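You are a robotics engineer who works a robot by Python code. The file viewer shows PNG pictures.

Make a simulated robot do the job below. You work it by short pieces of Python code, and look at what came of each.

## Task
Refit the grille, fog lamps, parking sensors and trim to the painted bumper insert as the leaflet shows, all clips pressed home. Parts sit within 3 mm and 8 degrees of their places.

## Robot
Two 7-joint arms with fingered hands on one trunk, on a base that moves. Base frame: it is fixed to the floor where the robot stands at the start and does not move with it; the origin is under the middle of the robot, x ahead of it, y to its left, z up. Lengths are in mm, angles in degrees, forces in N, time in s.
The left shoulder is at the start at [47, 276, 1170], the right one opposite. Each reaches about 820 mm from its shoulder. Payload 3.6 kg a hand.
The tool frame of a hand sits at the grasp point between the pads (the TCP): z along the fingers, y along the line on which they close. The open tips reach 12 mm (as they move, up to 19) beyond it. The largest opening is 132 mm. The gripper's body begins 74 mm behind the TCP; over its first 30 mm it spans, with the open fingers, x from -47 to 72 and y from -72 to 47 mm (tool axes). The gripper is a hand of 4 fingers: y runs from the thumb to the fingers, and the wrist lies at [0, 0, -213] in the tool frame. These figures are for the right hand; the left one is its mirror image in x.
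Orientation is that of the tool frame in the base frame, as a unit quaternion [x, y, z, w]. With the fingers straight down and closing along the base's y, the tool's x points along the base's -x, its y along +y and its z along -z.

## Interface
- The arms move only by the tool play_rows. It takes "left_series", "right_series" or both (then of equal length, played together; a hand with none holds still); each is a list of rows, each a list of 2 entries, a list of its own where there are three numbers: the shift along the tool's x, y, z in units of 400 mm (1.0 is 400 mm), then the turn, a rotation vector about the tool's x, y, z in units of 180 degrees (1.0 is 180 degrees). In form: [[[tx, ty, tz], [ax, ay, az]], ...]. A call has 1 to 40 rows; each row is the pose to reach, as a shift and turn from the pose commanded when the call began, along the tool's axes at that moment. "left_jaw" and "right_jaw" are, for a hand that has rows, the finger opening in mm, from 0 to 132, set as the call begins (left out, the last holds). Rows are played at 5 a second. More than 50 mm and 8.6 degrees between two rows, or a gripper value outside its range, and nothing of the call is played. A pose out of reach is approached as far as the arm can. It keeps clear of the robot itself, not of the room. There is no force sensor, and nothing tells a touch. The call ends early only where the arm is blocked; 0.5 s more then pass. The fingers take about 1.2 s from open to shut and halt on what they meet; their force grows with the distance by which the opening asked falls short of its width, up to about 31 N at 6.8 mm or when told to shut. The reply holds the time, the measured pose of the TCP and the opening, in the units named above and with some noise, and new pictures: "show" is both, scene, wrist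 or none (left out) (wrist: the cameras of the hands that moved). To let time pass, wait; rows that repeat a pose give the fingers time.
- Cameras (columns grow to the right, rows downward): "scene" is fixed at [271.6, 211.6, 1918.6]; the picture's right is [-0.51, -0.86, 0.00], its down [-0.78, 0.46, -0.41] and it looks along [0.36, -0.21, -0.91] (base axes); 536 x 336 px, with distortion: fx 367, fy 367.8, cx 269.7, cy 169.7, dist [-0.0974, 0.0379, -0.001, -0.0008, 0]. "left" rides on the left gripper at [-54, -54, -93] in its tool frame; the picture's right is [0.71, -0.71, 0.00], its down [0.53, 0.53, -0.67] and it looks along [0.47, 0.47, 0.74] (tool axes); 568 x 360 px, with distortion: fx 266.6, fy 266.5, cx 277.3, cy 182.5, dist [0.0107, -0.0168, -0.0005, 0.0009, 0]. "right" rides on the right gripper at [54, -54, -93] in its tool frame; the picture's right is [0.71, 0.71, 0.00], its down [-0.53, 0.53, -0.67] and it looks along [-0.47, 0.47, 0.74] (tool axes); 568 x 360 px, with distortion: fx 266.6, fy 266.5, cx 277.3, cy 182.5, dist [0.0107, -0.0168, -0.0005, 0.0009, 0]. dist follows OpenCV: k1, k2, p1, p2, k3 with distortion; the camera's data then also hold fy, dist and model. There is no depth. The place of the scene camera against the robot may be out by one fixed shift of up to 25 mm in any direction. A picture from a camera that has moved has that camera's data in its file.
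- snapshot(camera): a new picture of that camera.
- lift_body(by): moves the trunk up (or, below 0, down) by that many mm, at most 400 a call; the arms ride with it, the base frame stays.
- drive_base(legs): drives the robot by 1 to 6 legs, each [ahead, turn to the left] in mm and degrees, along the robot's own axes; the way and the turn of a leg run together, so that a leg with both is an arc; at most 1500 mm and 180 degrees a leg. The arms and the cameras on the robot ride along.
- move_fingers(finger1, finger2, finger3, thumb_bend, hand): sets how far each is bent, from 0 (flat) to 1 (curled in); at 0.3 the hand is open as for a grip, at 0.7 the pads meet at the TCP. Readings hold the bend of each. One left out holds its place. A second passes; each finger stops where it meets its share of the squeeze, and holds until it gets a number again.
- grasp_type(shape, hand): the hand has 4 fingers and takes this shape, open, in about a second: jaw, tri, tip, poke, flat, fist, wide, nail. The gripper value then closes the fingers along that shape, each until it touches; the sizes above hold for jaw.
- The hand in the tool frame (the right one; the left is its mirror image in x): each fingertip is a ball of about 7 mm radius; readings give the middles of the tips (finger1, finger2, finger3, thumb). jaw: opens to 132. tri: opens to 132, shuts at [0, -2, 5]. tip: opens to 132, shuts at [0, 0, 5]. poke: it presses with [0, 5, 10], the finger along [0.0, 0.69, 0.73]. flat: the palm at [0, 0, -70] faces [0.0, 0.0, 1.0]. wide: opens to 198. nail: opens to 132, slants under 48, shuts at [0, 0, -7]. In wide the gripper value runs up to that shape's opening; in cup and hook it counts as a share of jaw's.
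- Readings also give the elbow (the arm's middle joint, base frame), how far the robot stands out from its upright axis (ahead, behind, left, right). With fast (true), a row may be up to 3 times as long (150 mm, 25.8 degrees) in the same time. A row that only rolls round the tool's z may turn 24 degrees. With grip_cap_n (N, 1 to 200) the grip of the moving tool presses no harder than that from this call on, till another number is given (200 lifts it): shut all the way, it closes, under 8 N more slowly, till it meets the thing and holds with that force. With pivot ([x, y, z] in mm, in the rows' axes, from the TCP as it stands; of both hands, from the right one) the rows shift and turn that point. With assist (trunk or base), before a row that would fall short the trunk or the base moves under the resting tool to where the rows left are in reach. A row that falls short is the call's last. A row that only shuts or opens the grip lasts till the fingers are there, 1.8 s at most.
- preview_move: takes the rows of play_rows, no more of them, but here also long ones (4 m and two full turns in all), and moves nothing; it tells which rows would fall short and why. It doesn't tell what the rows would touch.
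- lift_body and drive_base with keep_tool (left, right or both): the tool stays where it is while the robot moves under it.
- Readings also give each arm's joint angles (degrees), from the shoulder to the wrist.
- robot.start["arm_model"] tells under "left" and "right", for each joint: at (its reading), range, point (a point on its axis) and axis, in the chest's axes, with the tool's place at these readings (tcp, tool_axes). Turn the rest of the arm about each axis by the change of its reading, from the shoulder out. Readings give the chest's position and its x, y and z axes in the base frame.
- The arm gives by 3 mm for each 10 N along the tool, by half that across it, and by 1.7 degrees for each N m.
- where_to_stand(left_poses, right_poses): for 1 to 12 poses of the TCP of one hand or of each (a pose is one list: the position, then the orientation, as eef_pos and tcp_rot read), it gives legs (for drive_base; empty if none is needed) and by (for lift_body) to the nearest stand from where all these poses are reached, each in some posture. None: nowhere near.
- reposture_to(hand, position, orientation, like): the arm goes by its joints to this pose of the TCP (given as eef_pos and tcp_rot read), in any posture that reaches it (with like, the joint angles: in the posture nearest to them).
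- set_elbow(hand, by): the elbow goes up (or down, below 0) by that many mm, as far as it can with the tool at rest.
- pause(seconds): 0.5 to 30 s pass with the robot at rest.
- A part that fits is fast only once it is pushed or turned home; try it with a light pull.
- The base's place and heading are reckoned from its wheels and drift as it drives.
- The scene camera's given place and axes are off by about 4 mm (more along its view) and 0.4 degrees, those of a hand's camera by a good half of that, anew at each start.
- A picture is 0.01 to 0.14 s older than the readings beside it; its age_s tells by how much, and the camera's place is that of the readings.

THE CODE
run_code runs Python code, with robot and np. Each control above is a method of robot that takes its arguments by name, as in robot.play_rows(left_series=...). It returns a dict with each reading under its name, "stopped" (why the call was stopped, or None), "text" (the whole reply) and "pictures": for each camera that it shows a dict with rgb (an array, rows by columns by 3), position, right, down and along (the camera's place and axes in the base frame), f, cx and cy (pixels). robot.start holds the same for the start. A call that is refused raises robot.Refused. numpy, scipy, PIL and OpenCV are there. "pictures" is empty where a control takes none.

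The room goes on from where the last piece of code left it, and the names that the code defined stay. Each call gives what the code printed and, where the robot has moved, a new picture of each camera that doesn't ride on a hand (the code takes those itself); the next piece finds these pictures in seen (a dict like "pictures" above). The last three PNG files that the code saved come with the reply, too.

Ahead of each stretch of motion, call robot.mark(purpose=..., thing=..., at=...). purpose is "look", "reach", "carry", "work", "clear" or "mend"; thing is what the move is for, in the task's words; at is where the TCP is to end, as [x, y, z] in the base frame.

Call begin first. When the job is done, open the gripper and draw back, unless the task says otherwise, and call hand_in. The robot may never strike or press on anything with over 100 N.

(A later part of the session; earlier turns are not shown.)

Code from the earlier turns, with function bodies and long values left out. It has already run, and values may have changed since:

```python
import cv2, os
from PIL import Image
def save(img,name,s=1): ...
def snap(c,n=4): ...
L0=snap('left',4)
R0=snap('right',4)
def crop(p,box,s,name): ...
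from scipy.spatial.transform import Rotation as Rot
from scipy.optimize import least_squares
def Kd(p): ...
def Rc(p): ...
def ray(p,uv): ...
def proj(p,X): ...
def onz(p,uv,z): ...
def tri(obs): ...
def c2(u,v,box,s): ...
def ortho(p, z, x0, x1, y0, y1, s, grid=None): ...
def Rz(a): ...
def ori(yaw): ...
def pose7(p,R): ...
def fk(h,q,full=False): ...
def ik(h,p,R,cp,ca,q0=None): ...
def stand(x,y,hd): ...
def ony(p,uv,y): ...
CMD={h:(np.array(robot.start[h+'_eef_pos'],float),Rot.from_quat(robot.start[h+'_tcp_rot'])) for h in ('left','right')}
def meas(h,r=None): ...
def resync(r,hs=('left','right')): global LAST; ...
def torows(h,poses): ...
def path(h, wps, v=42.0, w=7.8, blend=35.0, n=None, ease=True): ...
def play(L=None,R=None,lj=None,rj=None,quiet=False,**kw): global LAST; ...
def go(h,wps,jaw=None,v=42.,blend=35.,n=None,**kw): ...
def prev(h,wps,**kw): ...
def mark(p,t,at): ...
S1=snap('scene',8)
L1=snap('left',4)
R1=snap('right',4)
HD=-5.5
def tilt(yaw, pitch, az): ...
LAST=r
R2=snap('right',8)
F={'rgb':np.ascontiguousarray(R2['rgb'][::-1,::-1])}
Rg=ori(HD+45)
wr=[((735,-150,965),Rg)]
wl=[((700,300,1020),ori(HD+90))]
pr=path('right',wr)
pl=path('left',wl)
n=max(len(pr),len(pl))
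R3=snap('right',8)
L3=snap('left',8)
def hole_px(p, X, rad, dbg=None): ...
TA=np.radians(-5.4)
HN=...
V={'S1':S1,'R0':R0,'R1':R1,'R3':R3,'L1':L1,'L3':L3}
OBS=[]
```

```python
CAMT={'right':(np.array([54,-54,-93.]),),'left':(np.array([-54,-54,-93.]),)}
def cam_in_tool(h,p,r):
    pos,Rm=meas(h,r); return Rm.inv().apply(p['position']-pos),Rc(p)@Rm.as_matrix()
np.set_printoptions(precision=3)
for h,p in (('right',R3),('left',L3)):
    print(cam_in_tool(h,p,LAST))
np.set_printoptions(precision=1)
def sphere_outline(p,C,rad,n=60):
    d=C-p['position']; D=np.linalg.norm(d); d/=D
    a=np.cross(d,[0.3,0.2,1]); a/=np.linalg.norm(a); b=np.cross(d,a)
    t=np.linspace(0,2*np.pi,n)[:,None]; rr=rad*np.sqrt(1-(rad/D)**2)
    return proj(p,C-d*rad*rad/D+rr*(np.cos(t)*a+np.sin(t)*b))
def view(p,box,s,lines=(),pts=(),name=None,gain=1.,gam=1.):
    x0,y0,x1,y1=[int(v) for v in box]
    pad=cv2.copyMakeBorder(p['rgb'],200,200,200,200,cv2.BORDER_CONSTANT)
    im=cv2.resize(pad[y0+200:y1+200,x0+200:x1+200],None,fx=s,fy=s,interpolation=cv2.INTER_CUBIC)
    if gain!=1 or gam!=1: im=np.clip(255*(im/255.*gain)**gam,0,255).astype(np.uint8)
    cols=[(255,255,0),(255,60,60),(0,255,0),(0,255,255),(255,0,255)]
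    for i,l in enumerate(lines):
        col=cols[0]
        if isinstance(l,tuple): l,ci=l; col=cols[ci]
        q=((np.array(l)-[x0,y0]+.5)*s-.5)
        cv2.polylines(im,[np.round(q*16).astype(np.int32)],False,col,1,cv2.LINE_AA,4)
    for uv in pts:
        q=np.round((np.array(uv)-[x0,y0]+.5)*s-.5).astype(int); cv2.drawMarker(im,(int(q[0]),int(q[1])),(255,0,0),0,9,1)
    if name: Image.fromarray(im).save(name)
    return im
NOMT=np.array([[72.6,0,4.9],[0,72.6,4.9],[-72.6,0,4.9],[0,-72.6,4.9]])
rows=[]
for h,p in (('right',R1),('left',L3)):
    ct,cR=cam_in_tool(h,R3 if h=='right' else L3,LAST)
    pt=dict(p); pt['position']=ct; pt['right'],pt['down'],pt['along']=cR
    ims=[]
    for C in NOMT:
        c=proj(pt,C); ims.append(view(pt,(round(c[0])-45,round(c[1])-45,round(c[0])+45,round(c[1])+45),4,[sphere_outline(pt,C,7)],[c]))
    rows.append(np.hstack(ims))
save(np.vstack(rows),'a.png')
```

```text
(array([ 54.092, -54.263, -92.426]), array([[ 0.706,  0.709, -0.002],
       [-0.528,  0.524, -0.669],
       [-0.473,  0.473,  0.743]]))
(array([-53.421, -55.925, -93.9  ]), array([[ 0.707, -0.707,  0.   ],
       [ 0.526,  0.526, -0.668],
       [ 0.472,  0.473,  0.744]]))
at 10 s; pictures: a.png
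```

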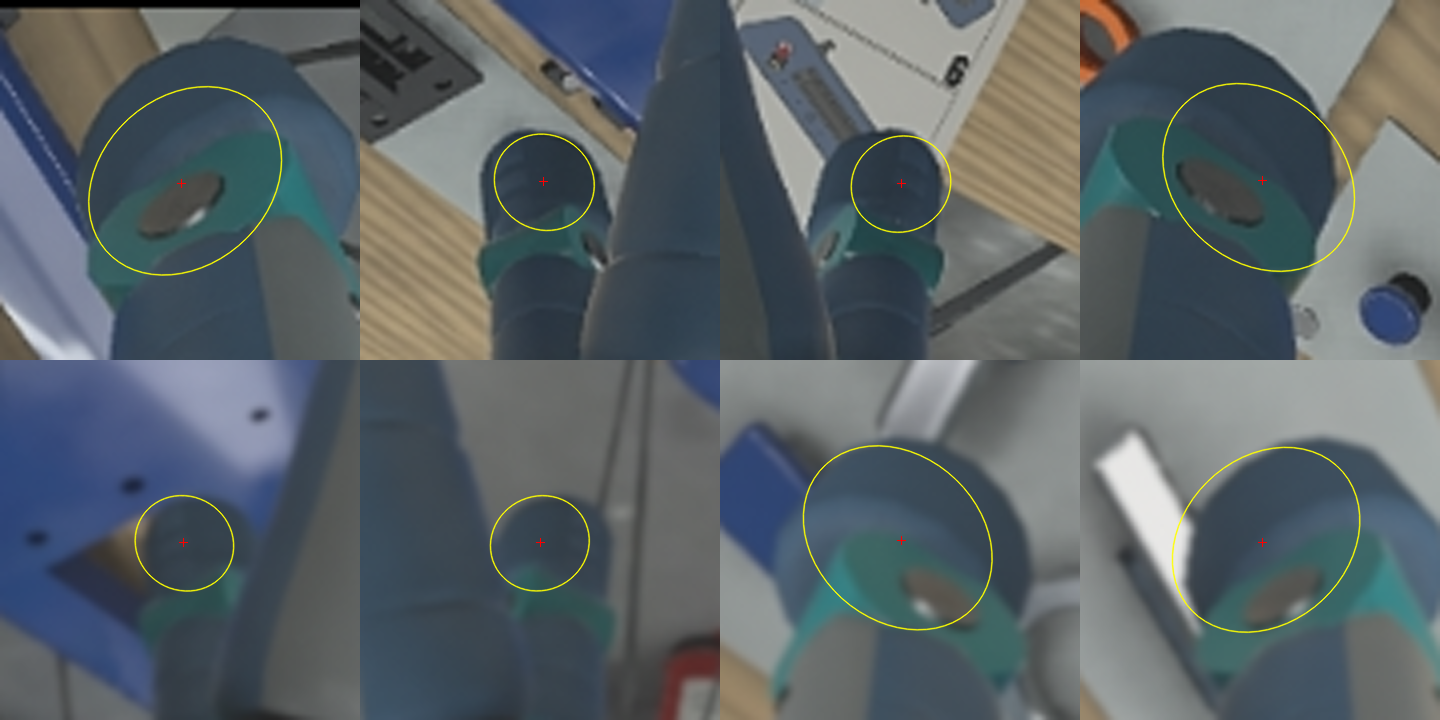

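```python
from scipy.ndimage import map_coordinates
CT={'right':np.array([54,-54,-93.]),'left':np.array([-54,-54,-93.])}
def nomR(h):
    s=1 if h=='right' else -1; a=np.array([-54*s,54,85.]); a/=np.linalg.norm(a)
    r_=np.array([1,s,0])/np.sqrt(2); return np.array([r_,np.cross(a,r_),a])
CR={h:nomR(h) for h in CT}; print(np.round(CR['right'],4).tolist())
def tool_of(h,p):
    Rt=Rc(p).T@CR[h]; return p['position']-Rt@CT[h],Rot.from_matrix(Rt)
for h,p in (('right',R0),('left',L0),('right',R1),('left',L1),('right',R3),('left',L3)):
    a,b=tool_of(h,p); print(h,a,np.round(b.as_euler('xyz',degrees=True),2).tolist())
def tip_edge(ps,c,r0,r1,angs):
    out=[]
    for a in np.radians(angs):
        rs=np.arange(r0,r1,.1); u=c[0]+rs*np.sin(a); v=c[1]-rs*np.cos(a)
        g=0
        for p in ps:
            pr=np.array([map_coordinates(p['rgb'][...,k].astype(float),[v,u],order=3,mode='nearest') for k in range(3)])
            g=g+np.linalg.norm(np.gradient(cv2.GaussianBlur(pr,(0,0),5,sigmaY=.01),axis=1),axis=0)
        i=g.argmax(); out.append((u[i],v[i]))
    return np.array(out)
TIPE={}; rows=[]
for h,ps,cs in (('right',[R0,R1],[(440,42),(364,237),(186,236),(107,42)]),('left',[L0,L1,L3],[(437,54),(365,237),(193,237),(123,54)])):
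    ims=[]
    for j,c in enumerate(cs):
        near=j in(0,3)
        e=tip_edge(ps,c,27 if near else 11,41 if near else 20,np.arange(-80,81,10)); TIPE[h,j]=e
        ims.append(view(ps[-1],(c[0]-45,c[1]-45,c[0]+45,c[1]+45),4,[e]))
        A=np.c_[2*e,np.ones(len(e))]; s=np.linalg.lstsq(A,(e**2).sum(1),rcond=None)[0]; print(h,j,s[:2],np.sqrt(s[2]+s[0]**2+s[1]**2).round(1),e[:,1].min().round(1))
    rows.append(np.hstack(ims))
save(np.vstack(rows),'a.png')
```

```text
[[0.7071, 0.7071, 0.0], [-0.526, 0.526, -0.6683], [-0.4726, 0.4726, 0.7439]]
right [ 350.1 -230.7 1123.3] [-179.94, -0.05, 179.99]
left [ 454.4  160.1 1158.5] [-179.98, -0.09, -179.97]
right [ 569.4 -291.6 1123.6] [-179.99, -0.04, 174.56]
left [ 711.2   88.5 1158.1] [-179.94, -0.03, 174.39]
right [ 733.1 -149.7  965.6] [-179.97, 0.01, -140.34]
left [ 700.8  300.5 1020.2] [-179.98, 0.02, -95.54]
right 0 [440.3  40.4] 33.8 3.5
right 1 [363.4 235.3] 15.6 219.9
right 2 [186.  234.4] 15.3 217.4
right 3 [106.4  42.7] 35.4 6.6
left 0 [436.5  52. ] 32.4 18.9
left 1 [365.  236.1] 15.5 220.7
left 2 [191.9 235.8] 15.5 220.6
left 3 [122.5  52. ] 31.3 20.1
at 10 s; pictures: a.png
```

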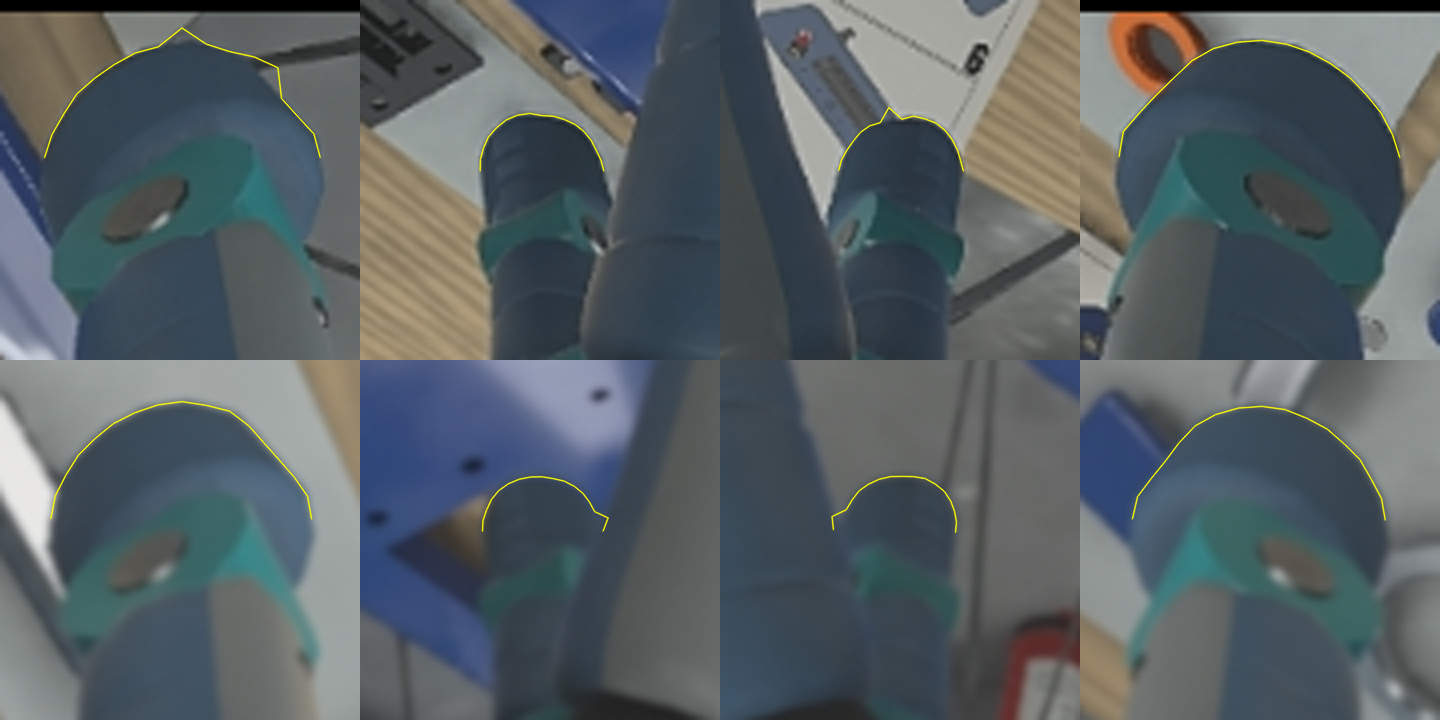

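```python
TIPO={'right':[((1,0),(440.3,41.5)),((0,1),(363.4,235.7)),((-1,0),(186.0,235.9)),((0,-1),(106.4,41.3))],
      'left':[((0,-1),(436.5,51.4)),((1,0),(365.0,236.0)),((0,1),(191.9,235.9)),((-1,0),(122.5,52.0))]}
for h in TIPO:
    pt=dict(R1); pt['position']=CT[h]; pt['right'],pt['down'],pt['along']=CR[h]
    print([(proj(pt,np.r_[np.array(d)*72.6,4.9]),uv) for d,uv in TIPO[h]])
def corr(p,c):
    q=dict(p); M=Rc(p); q['position']=p['position']+c[:3]@M
    M2=cv2.Rodrigues(np.radians(c[3:6]))[0]@M; q['right'],q['down'],q['along']=M2; return q
HK={'lamp':0,'sens':1,'rF':2,'rN':3,'t1':4,'t2':5}
HM={'lampR':('lamp',-1),'lampL':('lamp',1),'sensR':('sens',-1),'sensL':('sens',1),'rRF':('rF',-1),'rRN':('rN',-1),'rLF':('rF',1),'rLN':('rN',1),'tR1':('t1',-1),'tR2':('t2',-1),'tL1':('t1',1),'tL2':('t2',1)}
def hpos(nm,bp,ab):
    k,s=HM[nm]; a,b=ab[HK[k]]; t=np.radians(bp[3])
    return np.array([bp[0]+a*np.cos(t)-s*b*np.sin(t),bp[1]+a*np.sin(t)+s*b*np.cos(t),bp[2]])
CAMOF={'S':'scene','R':'right','L':'left'}
def BA(OBS,V,FREE=(),show=True):
    vs=sorted(set(o[0] for o in list(OBS)+list(FREE))); fn=sorted(set(o[1] for o in FREE))
    x0=np.r_[560,-54,862,-5.4,[4,236,72,206,22,139,-22,139,74,58,74,139],np.zeros(18),np.zeros(4),np.zeros(3),np.zeros(6*len(vs))]
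    nb=len(x0)
    for n in fn: x0=np.r_[x0,tri([(V[o[0]],o[2]) for o in FREE if o[1]==n])[0]]
    def un(x): return x[:4],x[4:16].reshape(6,2),dict(zip(('right','left','scene'),x[16:34].reshape(3,6))),x[34:38],x[38:41],dict(zip(vs,x[41:nb].reshape(-1,6))),dict(zip(fn,x[nb:].reshape(-1,3)))
    def f(x,rep=False):
        bp,ab,cc,tp,bo,vv,fp=un(x); res=[[(ab[2,0]+ab[3,0])*10]]
        for h in ('right','left'): res.append(cc[h]/[1.5,1.5,2.5,.25,.25,.25])
        res.append(cc['scene']/[12,12,12,.4,.4,.4]); res.append(tp[:2]/1.2); res.append((tp[2:]-tp[:2])/.6); res.append(bo/[4,3,.3])
        pc={}
        for v in vs:
            res.append(vv[v]/([.35,.35,.35,.05,.05,.05] if v[0]!='S' else .001))
            q=corr(V[v],cc[CAMOF[v[0]]]+vv[v])
            if v in('R0','L0'):
                Rm=Rz(bo[2]).as_matrix(); q['position']=Rm@q['position']+[bo[0],bo[1],0]
                for k in('right','down','along'): q[k]=Rm@q[k]
            pc[v]=q
        for v in vs:
            ob=[o for o in OBS if o[0]==v]; fo=[o for o in FREE if o[0]==v]
            X=[hpos(o[1],bp,ab) for o in ob]+[fp[o[1]] for o in fo]
            e=proj(pc[v],X)-np.array([o[2] for o in ob+fo]); res.append(e.ravel()/(.15 if v[0]=='S' else .3))
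            if rep: print(v,vv[v][:3],' '.join('%s(%.1f,%.1f)'%(o[1],*k) for o,k in zip(ob+fo,e)))
        for h in TIPO:
            pt=dict(R1); pt['position']=CT[h]; pt['right'],pt['down'],pt['along']=CR[h]; pt=corr(pt,cc[h])
            for j,(d,uv) in enumerate(TIPO[h]):
                t=tp[:2] if j in(0,3) else tp[2:]
                e=proj(pt,np.r_[np.array(d)*(72.6+t[0]),4.9+t[1]])-uv; res.append(e/(1. if j in(0,3) else .6))
                if rep: print(h,j,e,end='; ')
        return np.concatenate(res)
    s=least_squares(f,x0,loss='soft_l1',f_scale=2)
    if show: f(s.x,True); print()
    sd=np.sqrt(np.diag(np.linalg.inv(s.jac.T@s.jac)))
    bp,ab,cc,tp,bo,vv,fp=un(s.x)
    print('bumper',np.round(bp,2).tolist(),'sd',np.round(sd[:4],2).tolist()); print(ab.T)
    for i,k in enumerate(cc): print(k,np.round(cc[k],2).tolist(),np.round(sd[16+6*i:22+6*i],2).tolist())
    print('tips',tp,'base',bo)
    return bp,ab,cc,fp
BP,AB,CC,FP=BA(OBS,V)
```

```text
[(array([430.6,  42.9]), (440.3, 41.5)), (array([364. , 232.4]), (363.4, 235.7)), (array([190.8, 232.3]), (186.0, 235.9)), (array([124.6,  43.1]), (106.4, 41.3))]
[(array([430.6,  42.9]), (436.5, 51.4)), (array([364. , 232.4]), (365.0, 236.0)), (array([190.8, 232.3]), (191.9, 235.9)), (array([124.6,  43.1]), (122.5, 52.0))]
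L1 [ 0.1 -0.1 -0. ] lampL(0.0,0.2) sensL(0.2,-0.4) rLF(-0.1,0.0) rLN(0.0,-0.0) tL2(-0.1,0.0)
L3 [-0.1  0.1  0. ] lampL(-0.0,0.2) sensL(0.1,-0.2) rLF(-0.0,-0.0) rLN(0.0,0.0) tL2(-0.2,0.1)
R0 [-0.  0. -0.] lampR(-0.1,-0.1) rRF(-0.0,0.1) rRN(0.0,0.0) tR2(-0.0,-0.0) tR1(0.0,0.0) lampL(-0.1,0.0) rLF(0.1,0.0) rLN(0.1,0.0) tL2(0.0,-0.0) tL1(0.0,-0.1)
R1 [ 0.2  0.2 -0.1] sensR(-0.2,0.0) rRF(0.1,0.0) rRN(0.2,-0.0) tR2(0.1,0.0) tR1(0.1,0.2) tL1(-0.0,-0.1)
R3 [-0.2 -0.2  0.1] tR1(-0.0,-0.1) tL2(-0.1,-0.1) tL1(-0.0,-0.0)
S1 [-0. -0.  0.] lampR(-0.1,-0.0) sensR(0.2,0.1) rRF(-0.1,0.0) rRN(0.0,-0.1) tR2(0.0,-0.1) tR1(0.0,0.1) lampL(-0.0,-0.1) sensL(0.1,0.1) rLF(-0.0,0.0) rLN(-0.1,-0.0) tL2(0.1,-0.0) tL1(-0.1,0.0)
right 0 [-0.9 -0.4]; right 1 [0.3 0.2]; right 2 [-0.2  0.2]; right 3 [ 0.9 -0.4]; left 0 [-0.3 -0.4]; left 1 [-0.1  0.2]; left 2 [0.4 0.1]; left 3 [ 0.  -0.4]; 
bumper [560.2, -51.78, 858.17, -5.66] sd [0.47, 0.53, 1.52, 0.1]
[[  6.   74.1  22.  -22.   73.8  73.8]
 [234.5 204.8 137.8 137.8  57.9 137.8]]
right [0.89, -1.64, 3.22, 0.17, -0.22, -0.02] [0.37, 0.9, 1.34, 0.11, 0.12, 0.11]
left [-0.34, -2.19, -1.63, -0.0, 0.12, 0.0] [0.35, 0.94, 1.36, 0.12, 0.1, 0.11]
scene [-5.49, -0.73, 17.99, 0.01, -0.23, -0.19] [5.52, 5.71, 2.87, 0.29, 0.28, 0.12]
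tips [ 1.2 -2.4  0.6 -0.2] base [-0.2 -1.4  0.1]
at 10 s; pictures: none, as the robot has not moved
```

```python
import inspect
def BA(OBS,V,FREE=(),show=True,zprior=None):
    vs=sorted(set(o[0] for o in list(OBS)+list(FREE))); fn=sorted(set(o[1] for o in FREE))
    AB0=np.array([[6,235],[74,205],[22,138],[-22,138],[74,58],[74,138.]])
    x0=np.r_[560,-52,860,-5.6,AB0.ravel(),np.zeros(18),np.zeros(4),np.zeros(3),np.zeros(6*len(vs))]
    nb=len(x0)
    for n in fn: x0=np.r_[x0,tri([(V[o[0]],o[2]) for o in FREE if o[1]==n])[0]]
    def un(x): return x[:4],x[4:16].reshape(6,2),dict(zip(('right','left','scene'),x[16:34].reshape(3,6))),x[34:38],x[38:41],dict(zip(vs,x[41:nb].reshape(-1,6))),dict(zip(fn,x[nb:].reshape(-1,3)))
    def f(x,rep=False):
        bp,ab,cc,tp,bo,vv,fp=un(x); res=[(ab-AB0).ravel()/.15]
        if zprior: res.append([(bp[2]-zprior[0])/zprior[1]])
        for h in ('right','left'): res.append(cc[h]/[1.3,1.3,2.5,.2,.2,.2])
        res.append(cc['scene']/[12,12,12,.4,.4,.4]); res.append(tp[:2]/4); res.append((tp[2:]-[0.5,-1.8])/1.); res.append(bo/[4,3,.3])
        pc={}
        for v in vs:
            res.append(vv[v]/([.35,.35,.35,.05,.05,.05] if v[0]!='S' else .001))
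            q=corr(V[v],cc[CAMOF[v[0]]]+vv[v])
            if v in('R0','L0'):
                Rm=Rz(bo[2]).as_matrix(); q['position']=Rm@q['position']+[bo[0],bo[1],0]
                for k in('right','down','along'): q[k]=Rm@q[k]
            pc[v]=q
        for v in vs:
            ob=[o for o in OBS if o[0]==v]; fo=[o for o in FREE if o[0]==v]
            X=[hpos(o[1],bp,ab) for o in ob]+[fp[o[1]] for o in fo]
            e=proj(pc[v],X)-np.array([o[2] for o in ob+fo]); res.append(e.ravel()/(.15 if v[0]=='S' else .3))
            if rep: print(v,vv[v][:3],' '.join('%s(%.1f,%.1f)'%(o[1],*k) for o,k in zip(ob+fo,e)))
        for h in TIPO:
            pt=dict(R1); pt['position']=CT[h]; pt['right'],pt['down'],pt['along']=CR[h]; pt=corr(pt,cc[h])
            for j,(d,uv) in enumerate(TIPO[h]):
                t=tp[:2] if j in(0,3) else tp[2:]
                e=proj(pt,np.r_[np.array(d)*(72.6+t[0]),4.9+t[1]])-uv; res.append(e/(1. if j in(0,3) else .6))
        return np.concatenate(res)
    s=least_squares(f,x0,loss='soft_l1',f_scale=2)
    if show: f(s.x,True)
    sd=np.sqrt(np.diag(np.linalg.inv(s.jac.T@s.jac)))
    bp,ab,cc,tp,bo,vv,fp=un(s.x)
    print('bumper',np.round(bp,2).tolist(),'sd',np.round(sd[:4],2).tolist())
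    for i,k in enumerate(cc): print(k,np.round(cc[k],2).tolist(),np.round(sd[16+6*i:22+6*i],2).tolist())
    print('tips',tp,'base',bo)
    return bp,AB0,cc,fp
FREE=[]
for nm,ob in {'gLF':[('R3',(715,640),3),('L3',(1476,358),3)],'scr':[('R3',(725,848),3)]}.items(): pass
BP,AB,CC,FP=BA(OBS,V,show=False)
def cal(p,cam): return corr(p,CC[cam])
def C(n): return cal(V[n],CAMOF[n[0]])
b=(160,60)
G={'cLF':[('R3',c2(680,661,(0,0),3)),('L3',c2(1505,309,(0,0),3)),('R1',c2(1135,1147,b,7))],
   'cLN':[('R3',c2(851,661,(0,0),3)),('R1',c2(1328,1033,b,7)),('S1',c2(708,530,(0,0),3))],
   'cRN':[('R1',c2(598,421,b,7)),('L3',c2(1524,716,(0,0),3)),('S1',c2(955,427,(0,0),3))],
   'cRF':[('R1',c2(399,614,b,7)),('L3',c2(1665,660,(0,0),3)),('S1',c2(922,371,(0,0),3))],
   'hLF':[('R3',c2(715,640,(0,0),3)),('L3',c2(1476,358,(0,0),3)),('R1',c2(1146,1106,b,7))],
   'hLN':[('R3',c2(812,640,(0,0),3)),('R1',c2(1258,1043,b,7)),('S1',c2(714,511,(0,0),3))],
   'hRN':[('R1',c2(592,506,b,7)),('S1',c2(936,416,(0,0),3))],
   'hRF':[('R1',c2(481,611,b,7)),('S1',c2(918,386,(0,0),3)),('L3',c2(1632,664,(0,0),3))]}
for k,ob in G.items(): print(k,*tri([(C(n),uv) for n,uv in ob]))
ims=[ortho(C(n),822,700,830,-270,100,4) for n in ('R3','R1','L3')]
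save(np.clip(255*(np.vstack(ims)/255.)**.65,0,255).astype(np.uint8),'a.png')
```

```text
bumper [560.09, -52.01, 859.92, -5.68] sd [0.42, 0.46, 1.09, 0.09]
right [1.02, -0.32, 1.25, 0.14, -0.16, -0.0] [0.33, 0.59, 0.92, 0.1, 0.1, 0.1]
left [-0.31, -0.87, -3.58, -0.02, 0.14, 0.0] [0.33, 0.61, 0.97, 0.11, 0.09, 0.1]
scene [-5.62, -1.58, 14.81, 0.01, -0.25, -0.2] [5.36, 5.65, 1.89, 0.29, 0.27, 0.11]
tips [ 1.6 -4.7  0.9 -1.9] base [-0.7 -1.4  0. ]
cLF [821.6  55.9 815.1] [array([ 0.3, -0.4]), array([ 0.2, -0.1]), array([0. , 0.2])]
cLN [743.1  63.1 814.9] [array([-0.4, -0.6]), array([0.5, 0.3]), array([ 0.1, -0. ])]
cRN [ 715.  -238.8  813.3] [array([-0.2,  0.2]), array([-1.8, -0.1]), array([-0.1, -0.6])]
cRF [ 792.5 -246.2  814.8] [array([0.1, 0.4]), array([-0. , -0.3]), array([0.3, 0. ])]
hLF [803.8  42.9 815.5] [array([-0.6, -0.2]), array([-0.7,  0.3]), array([0.1, 0.1])]
hLN [759.3  47.1 815.9] [array([-0.2,  0.1]), array([ 0.1, -0.1]), array([ 0., -0.])]
hRN [ 735.  -226.7  813.7] [array([-0.2,  0.2]), array([0. , 0.2])]
hRF [ 777.8 -230.8  816.2] [array([-0. ,  0.6]), array([ 0.3, -0.1]), array([-0.7, -0.4])]
at 10 s; pictures: a.png
```

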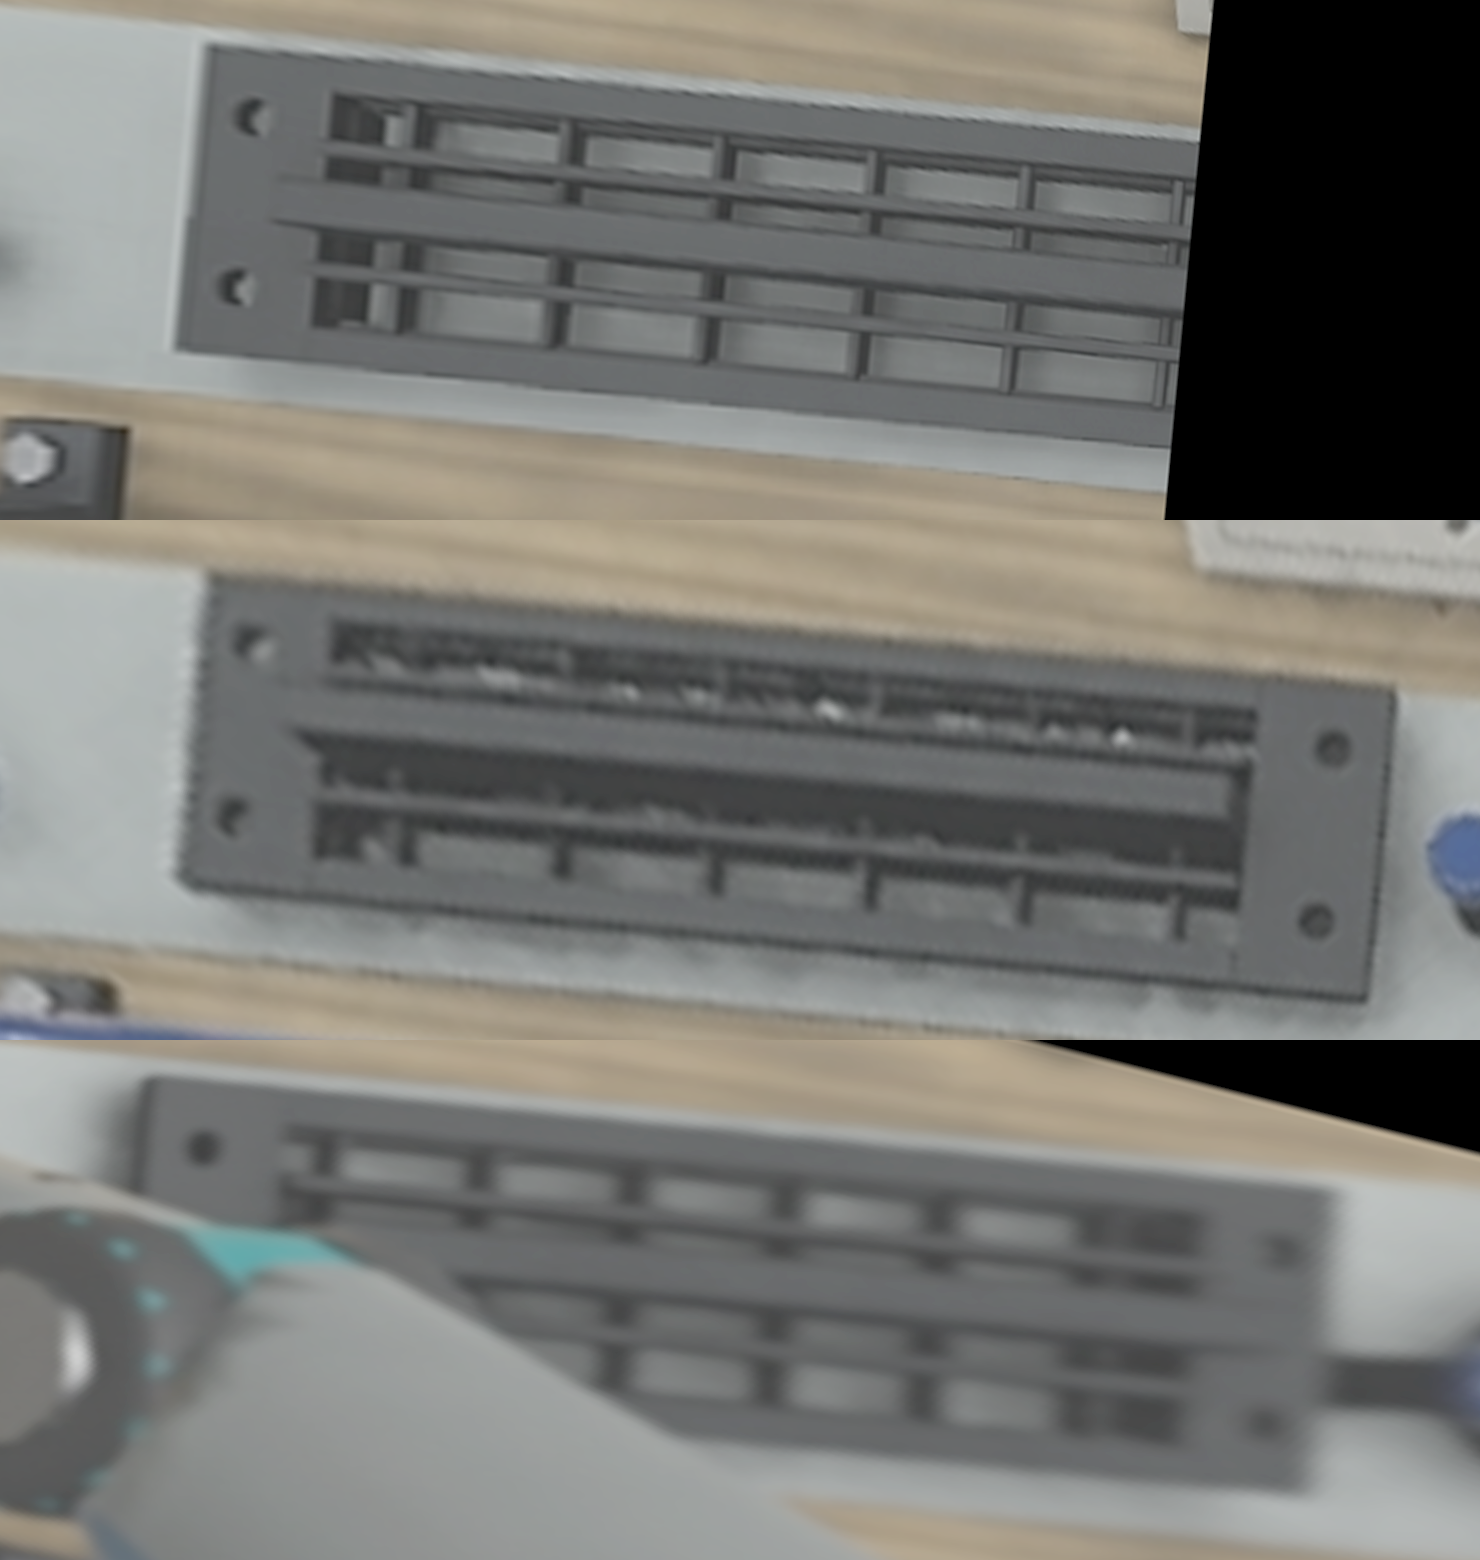

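```python
def look(h,name=None,n=6,sync=True,show=True):
    p=snap(h,n); a,Rm=tool_of(h,p)
    print('look',h,a,'vs cmd',a-CMD[h][0],np.round(np.degrees((Rm*CMD[h][1].inv()).as_rotvec()),2).tolist())
    if sync: CMD[h]=(a,Rm)
    if name: V[name]=p
    return p
look('right'); look('left')
GC=np.mean([tri([(C(n),uv) for n,uv in G[k]])[0] for k in ('cLF','cLN','cRN','cRF')],0)
hs={k:np.mean([onz(C(n),uv,815) for n,uv in G[k] if n[0]=='R'],0) for k in G}
print(hs); 
GC=(hs['hLF']+hs['hLN']+hs['hRF']+hs['hRN'])/4; d=hs['hLF']+hs['hLN']-hs['hRF']-hs['hRN']; GY=-np.degrees(np.arctan2(d[0],d[1]))
d2=hs['cLF']+hs['cLN']-hs['cRF']-hs['cRN']
print(GC,GY,np.linalg.norm(d)/2,(hs['cLF']+hs['cLN']+hs['cRF']+hs['cRN'])/4,-np.degrees(np.arctan2(d2[0],d2[1])))
Rg=ori(GY+45)
gp=np.array([GC[0],GC[1],850.])
mark('reach','grille',[GC[0],GC[1],834.5])
r=go('right',[(gp+[0,0,30],Rg),(gp,Rg,20)],jaw=34,n=6)
print(r['right_fingertips'],r['right_bend'])
p=look('right','R4'); save(p['rgb'],'r.png',3)
```

```text
look right [ 733.1 -149.7  965.6] vs cmd [-1.9  0.3  0.6] [-0.02, -0.03, 0.16]
look left [ 700.8  300.5 1020.2] vs cmd [0.8 0.5 0.2] [0.02, -0.02, -0.04]
{'cLF': array([821.6,  56.1, 815. ]), 'cLN': array([742.8,  62.9, 815. ]), 'cRN': array([ 713.6, -239.2,  815. ]), 'cRF': array([ 791.7, -247. ,  815. ]), 'hLF': array([803.6,  43.4, 815. ]), 'hLN': array([759.7,  48. , 815. ]), 'hRN': array([ 733.6, -227. ,  815. ]), 'hRF': array([ 777.4, -231.2,  815. ])}
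[768.6 -91.7 815. ] -5.434720506073081 276.01561147188823 [767.4 -91.8 815. ] -5.590866926500233
right t 11.2 at [769.7 -92.4 850.7] err [ 1.1 -0.7  0.7] rot [-0.1 -0.1  0.1] w 172.0 q [ 81.  13. -74.  55.  81. -83. -78.]
[[103.0, 0.1, -15.7], [-0.3, 102.7, -16.3], [-102.7, -0.8, -15.1], [0.5, -66.2, 6.3]] [0.0, 0.0, 0.0, 0.23]
look right [768.6 -92.3 849.4] vs cmd [-0.  -0.6 -0.6] [-0.0, -0.1, 0.02]
at 12 s; pictures: scene, r.png
```

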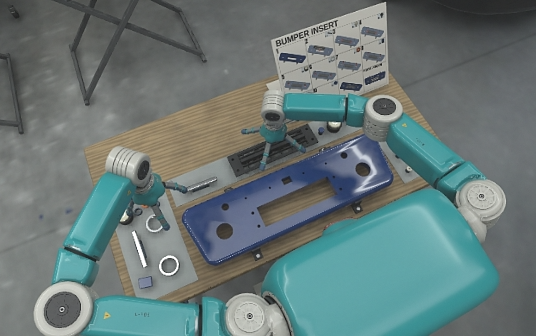

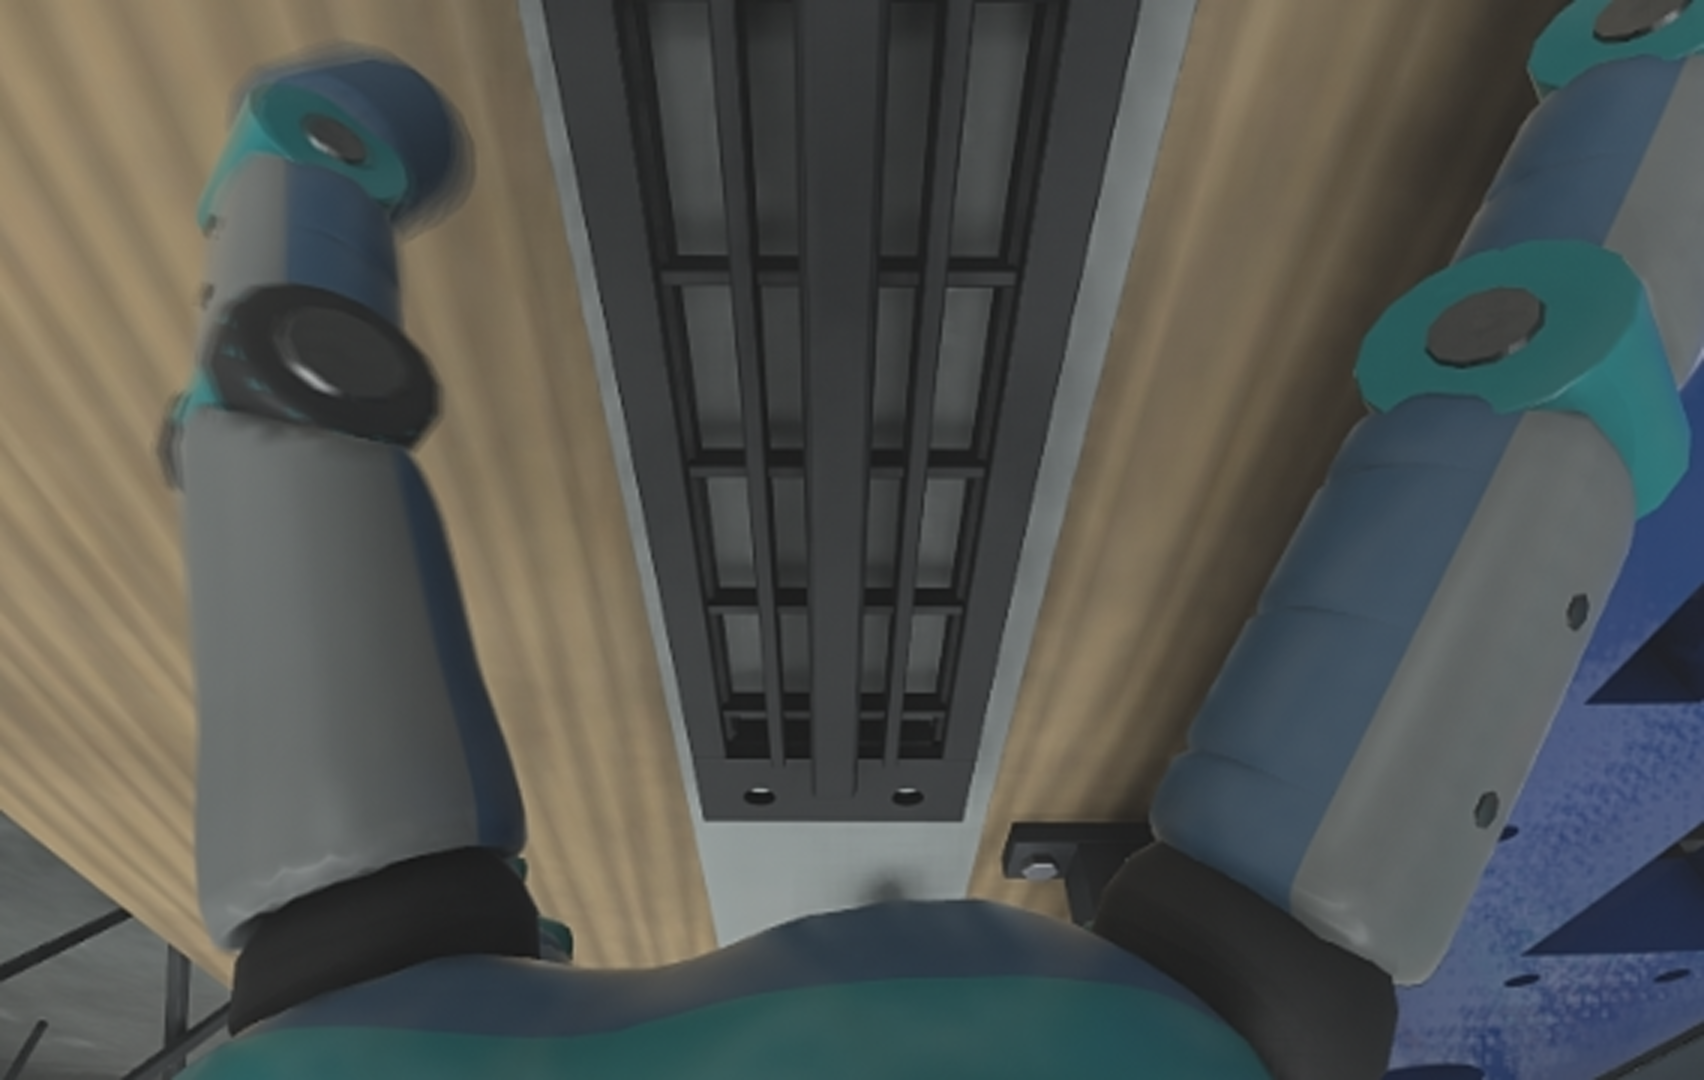

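```python
print(r['text'])
p=snap('right',2); save(p['rgb'],'r.png',2)
s=snap('scene',4); crop(s,(210,70,350,200),7,'s.png')
l=snap('left',2); save(l['rgb'],'l.png',2)
```

```text
t: 11.2
left_eef_pos: [699.2, 299.5, 1019.0]
left_tcp_rot: [-0.672, 0.741, 0.0, 0.0]
left_width: 132.1
left_shape: jaw
left_bend: [0.3, 0.3, 0.3, 0.3]
left_fingertips: [[-72.8, 0.0, 4.6], [0.1, 72.6, 5.7], [72.6, 0.1, 4.8], [-0.7, -72.8, 4.5]]
left_joint angles: [83.2, 85.1, -73.0, 110.1, -77.1, 88.1, 43.0]
left_elbow: [486.0, 498.7, 1236.9]
right_eef_pos: [769.7, -92.4, 850.7]
right_tcp_rot: [-0.339, 0.941, -0.001, 0.001]
right_width: 172.0
right_shape: wide
right_bend: [0.0, 0.0, 0.0, 0.23]
right_fingertips: [[103.0, 0.1, -15.7], [-0.3, 102.7, -16.3], [-102.7, -0.8, -15.1], [0.5, -66.2, 6.3]]
right_joint angles: [81.4, 12.8, -74.4, 55.2, 81.3, -82.7, -77.5]
right_elbow: [571.3, -298.3, 1104.5]
right joints allow a turn about the tool's z of: [250.0, -90.0]
trunk travel left (down, up): [-425.0, 251.0]
robot x, y, heading: [242.2, -27.0, -5.5]
stands out: [614.0, 261.0, 619.0, 346.0]
chest position: [250.3, -27.7, 1148.5]
chest axes: [[0.995, -0.096, -0.029], [0.096, 0.9954, 0.0], [0.0289, -0.0028, 0.9996]]
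at 15 s; pictures: r.png, s.png, l.png
```

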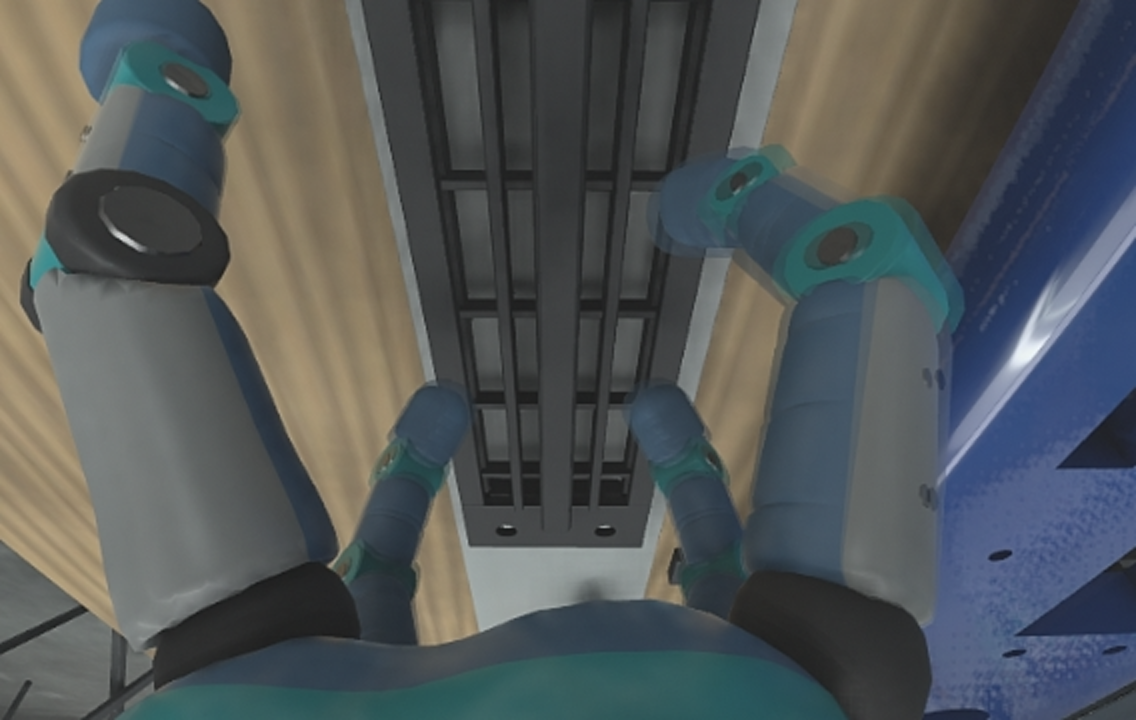

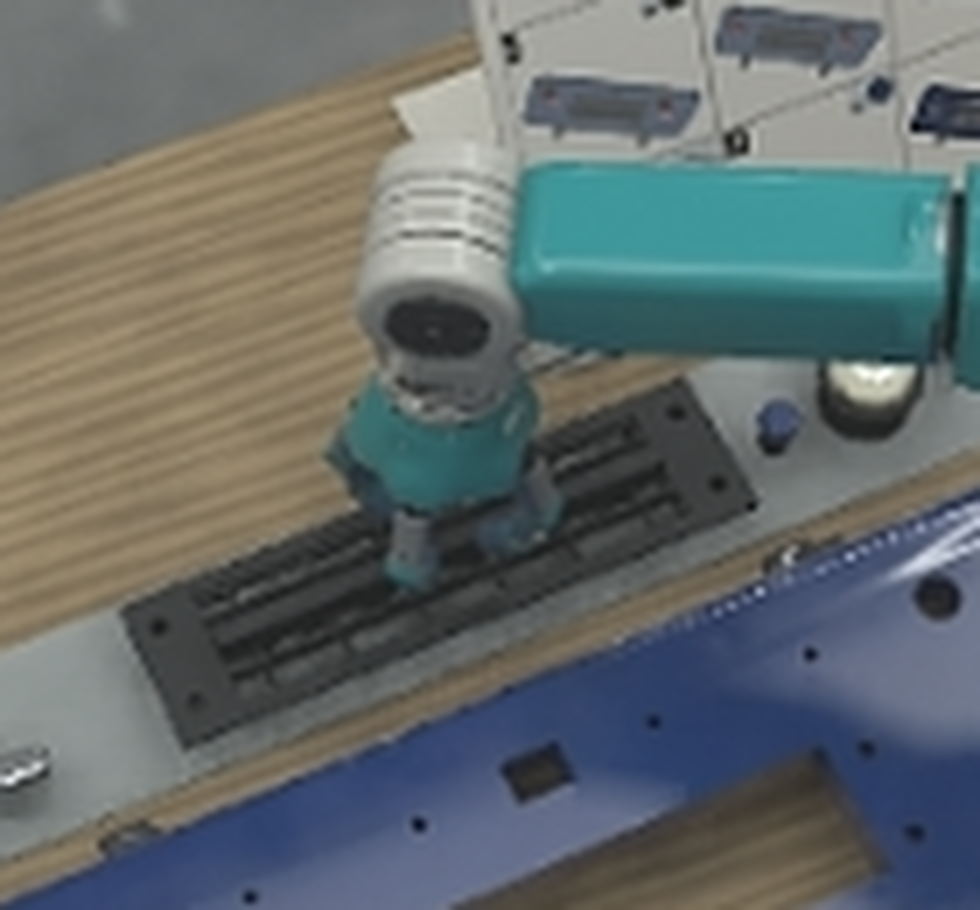

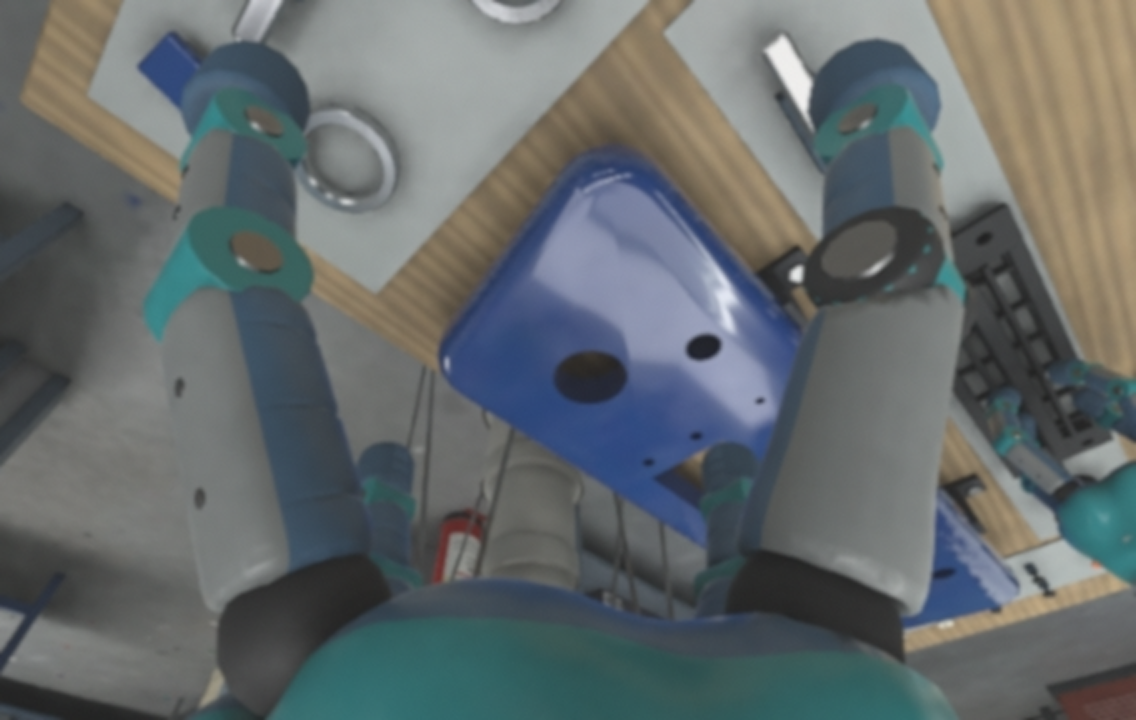

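```python
r=robot.pause(seconds=0.5); LAST=r
print(r['t'],r['right_width'],r['right_bend'],r['right_fingertips'],r['right_eef_pos'])
p=look('right',n=3,sync=False); save(p['rgb'],'r.png',2)
```

```text
15.6 30.6 [0.69, 0.68, 0.68, 0.6] [[12.4, -0.3, 0.6], [0.5, 12.5, 2.0], [-12.8, -0.2, 2.6], [-0.7, -18.9, 3.0]] [769.7, -92.4, 851.0]
look right [768.6 -92.4 849.4] vs cmd [-0.  -0.1  0. ] [0.01, 0.0, -0.0]
at 16 s; pictures: scene, r.png
```

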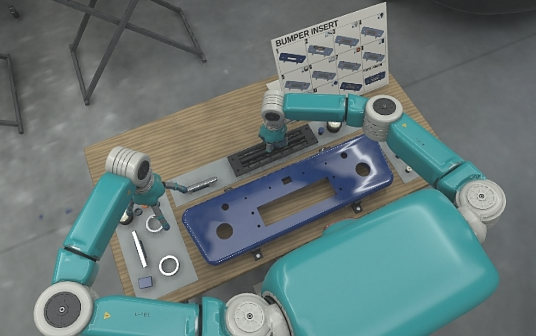

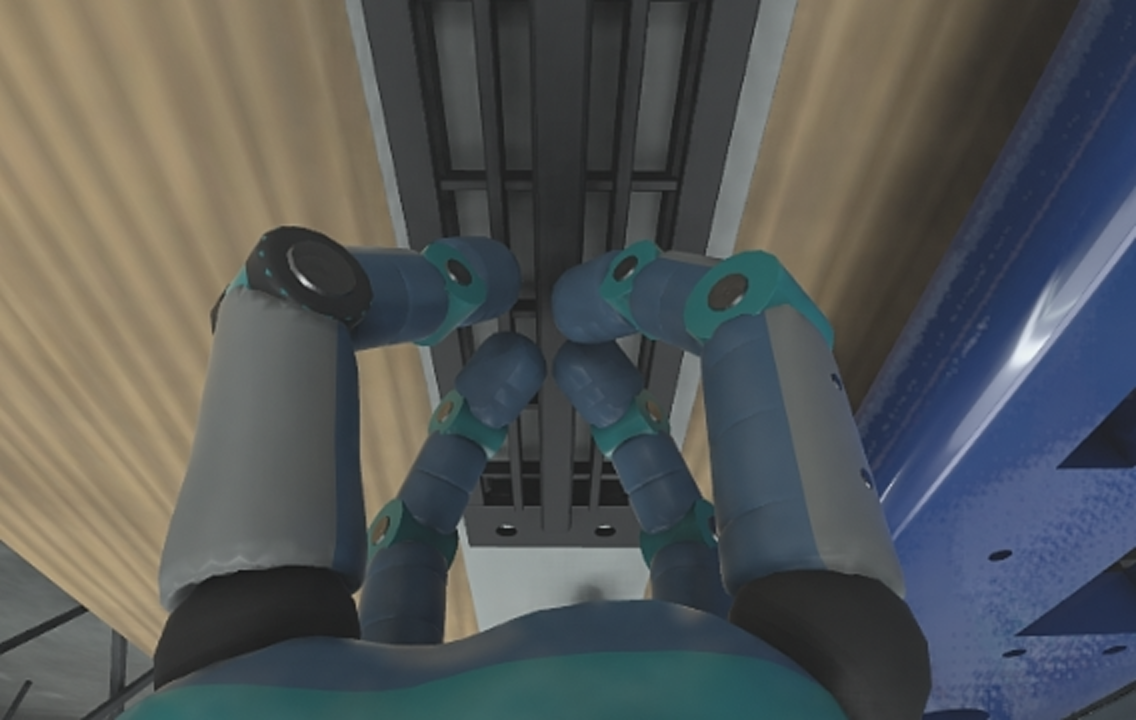

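```python
mark('reach','grille',[GC[0],GC[1],834.5])
r=robot.grasp_type(shape='jaw',hand='right'); LAST=r; print(r['t'],r['right_fingertips'],r['right_bend'],r['right_width'])
r=go('right',[(np.array([GC[0],GC[1],844.]),Rg,10)],jaw=34,n=5)
print(r['right_fingertips'],r['right_bend'])
p=look('right','R5',n=3); save(p['rgb'],'r.png',2)
```

```text
16.5 [[70.9, 0.2, 4.5], [0.5, 71.3, 5.9], [-70.8, -0.5, 5.4], [-0.3, -70.1, 6.1]] [0.31, 0.31, 0.31, 0.34] 121.9
right t 19.7 at [769.8 -92.7 844.5] err [ 1.2 -1.   0.5] rot [ 0.  -0.1  0.1] w 33.3 q [ 81.  12. -74.  54.  81. -82. -78.]
[[23.8, 0.6, 5.1], [-0.2, 23.7, 5.2], [-24.8, -0.4, 5.6], [0.1, -24.1, 5.4]] [0.6, 0.6, 0.6, 0.6]
look right [769.1 -92.6 844.8] vs cmd [ 0.5 -0.9  0.8] [0.06, -0.2, 0.07]
at 20 s; pictures: scene, r.png
```

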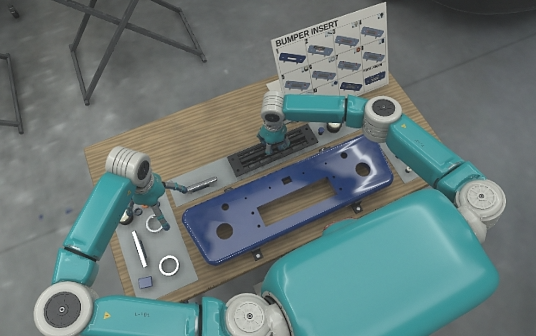

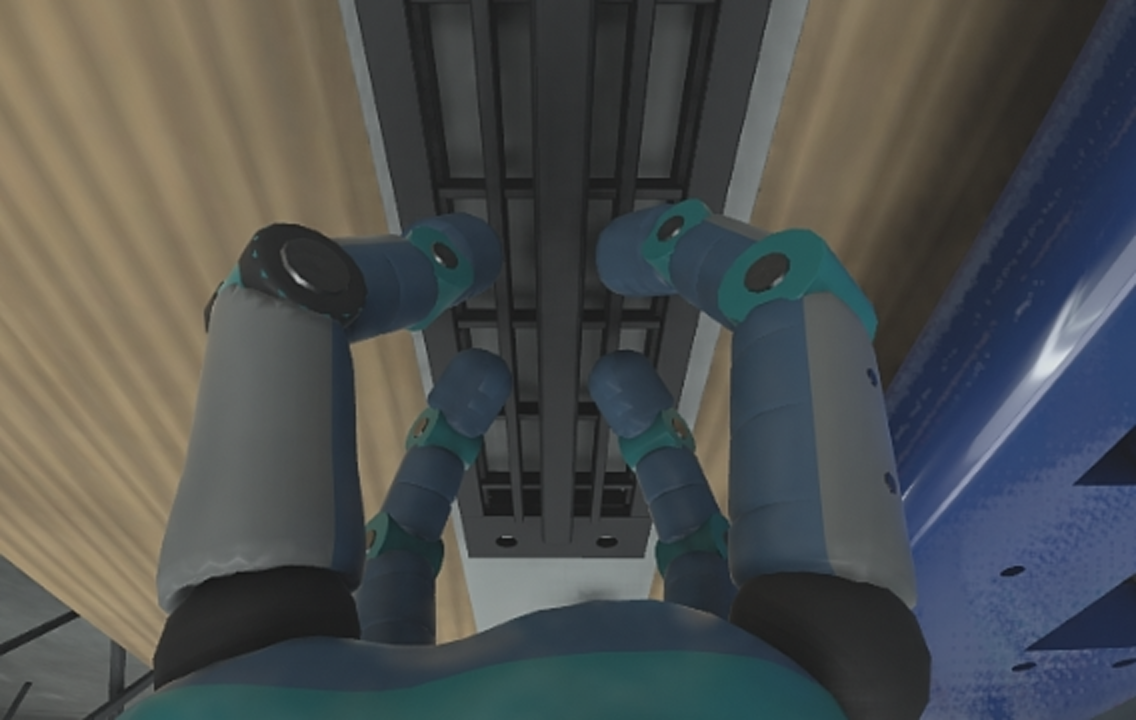

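```python
p=C('R5')
def circ(c,rad,n=48):
    t=np.linspace(0,2*np.pi,n); return np.array(c)+np.c_[rad*np.cos(t),rad*np.sin(t),0*t]
def frame(c,yaw):
    ex=Rz(yaw).apply([1,0,0]); ey=Rz(yaw).apply([0,1,0]); return lambda a,b,z=0: np.array(c)+a*ex+b*ey+[0,0,z]
def seg(a,b,n=20): return np.linspace(a,b,n)
def rect(f,a,b,z=0): return np.vstack([seg(f(*x,z),f(*y,z)) for x,y in [((a,b),(a,-b)),((a,-b),(-a,-b)),((-a,-b),(-a,b)),((-a,b),(a,b))]])
for nm,uv in [('hLF',(506.5,541)),('hLN',(607,541.5))]: print(nm,onz(p,c2(*uv,(0,0),2),815),tri([(p,c2(*uv,(0,0),2))]+[(C(n),u) for n,u in G[nm]]))
f=frame(GC,GY)
ls=[proj(p,circ(f(a,138),4)) for a in(22,-22)]+[proj(p,seg(f(a,-50,z),f(a,b,z))) for a,b,z in((39,152,0),(-39,152,0),(6,114,15),(-6,114,15))]
a,Rm=CMD['right']
ls+=[(sphere_outline(p,a+Rm.apply(t),7),2) for t in [(24,0,5.3),(0,24,5.3),(-24,0,5.3),(0,-24,5.3)]]
view(p,(160,0,400,300),4,ls,name='a.png',gam=.6);
```

```text
hLF [801.6  43.  815. ] (array([803.2,  42.8, 815.5]), [array([-1.8,  0.5]), array([-0.2, -0.3]), array([-1.1,  0.7]), array([ 0.3, -0.1])])
hLN [757.8  47.3 815. ] (array([758.9,  46.9, 815.9]), [array([-1.2,  0.7]), array([ 0.1, -0.1]), array([ 0.2, -0.3]), array([0.1, 0. ])])
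at 20 s; pictures: a.png
```

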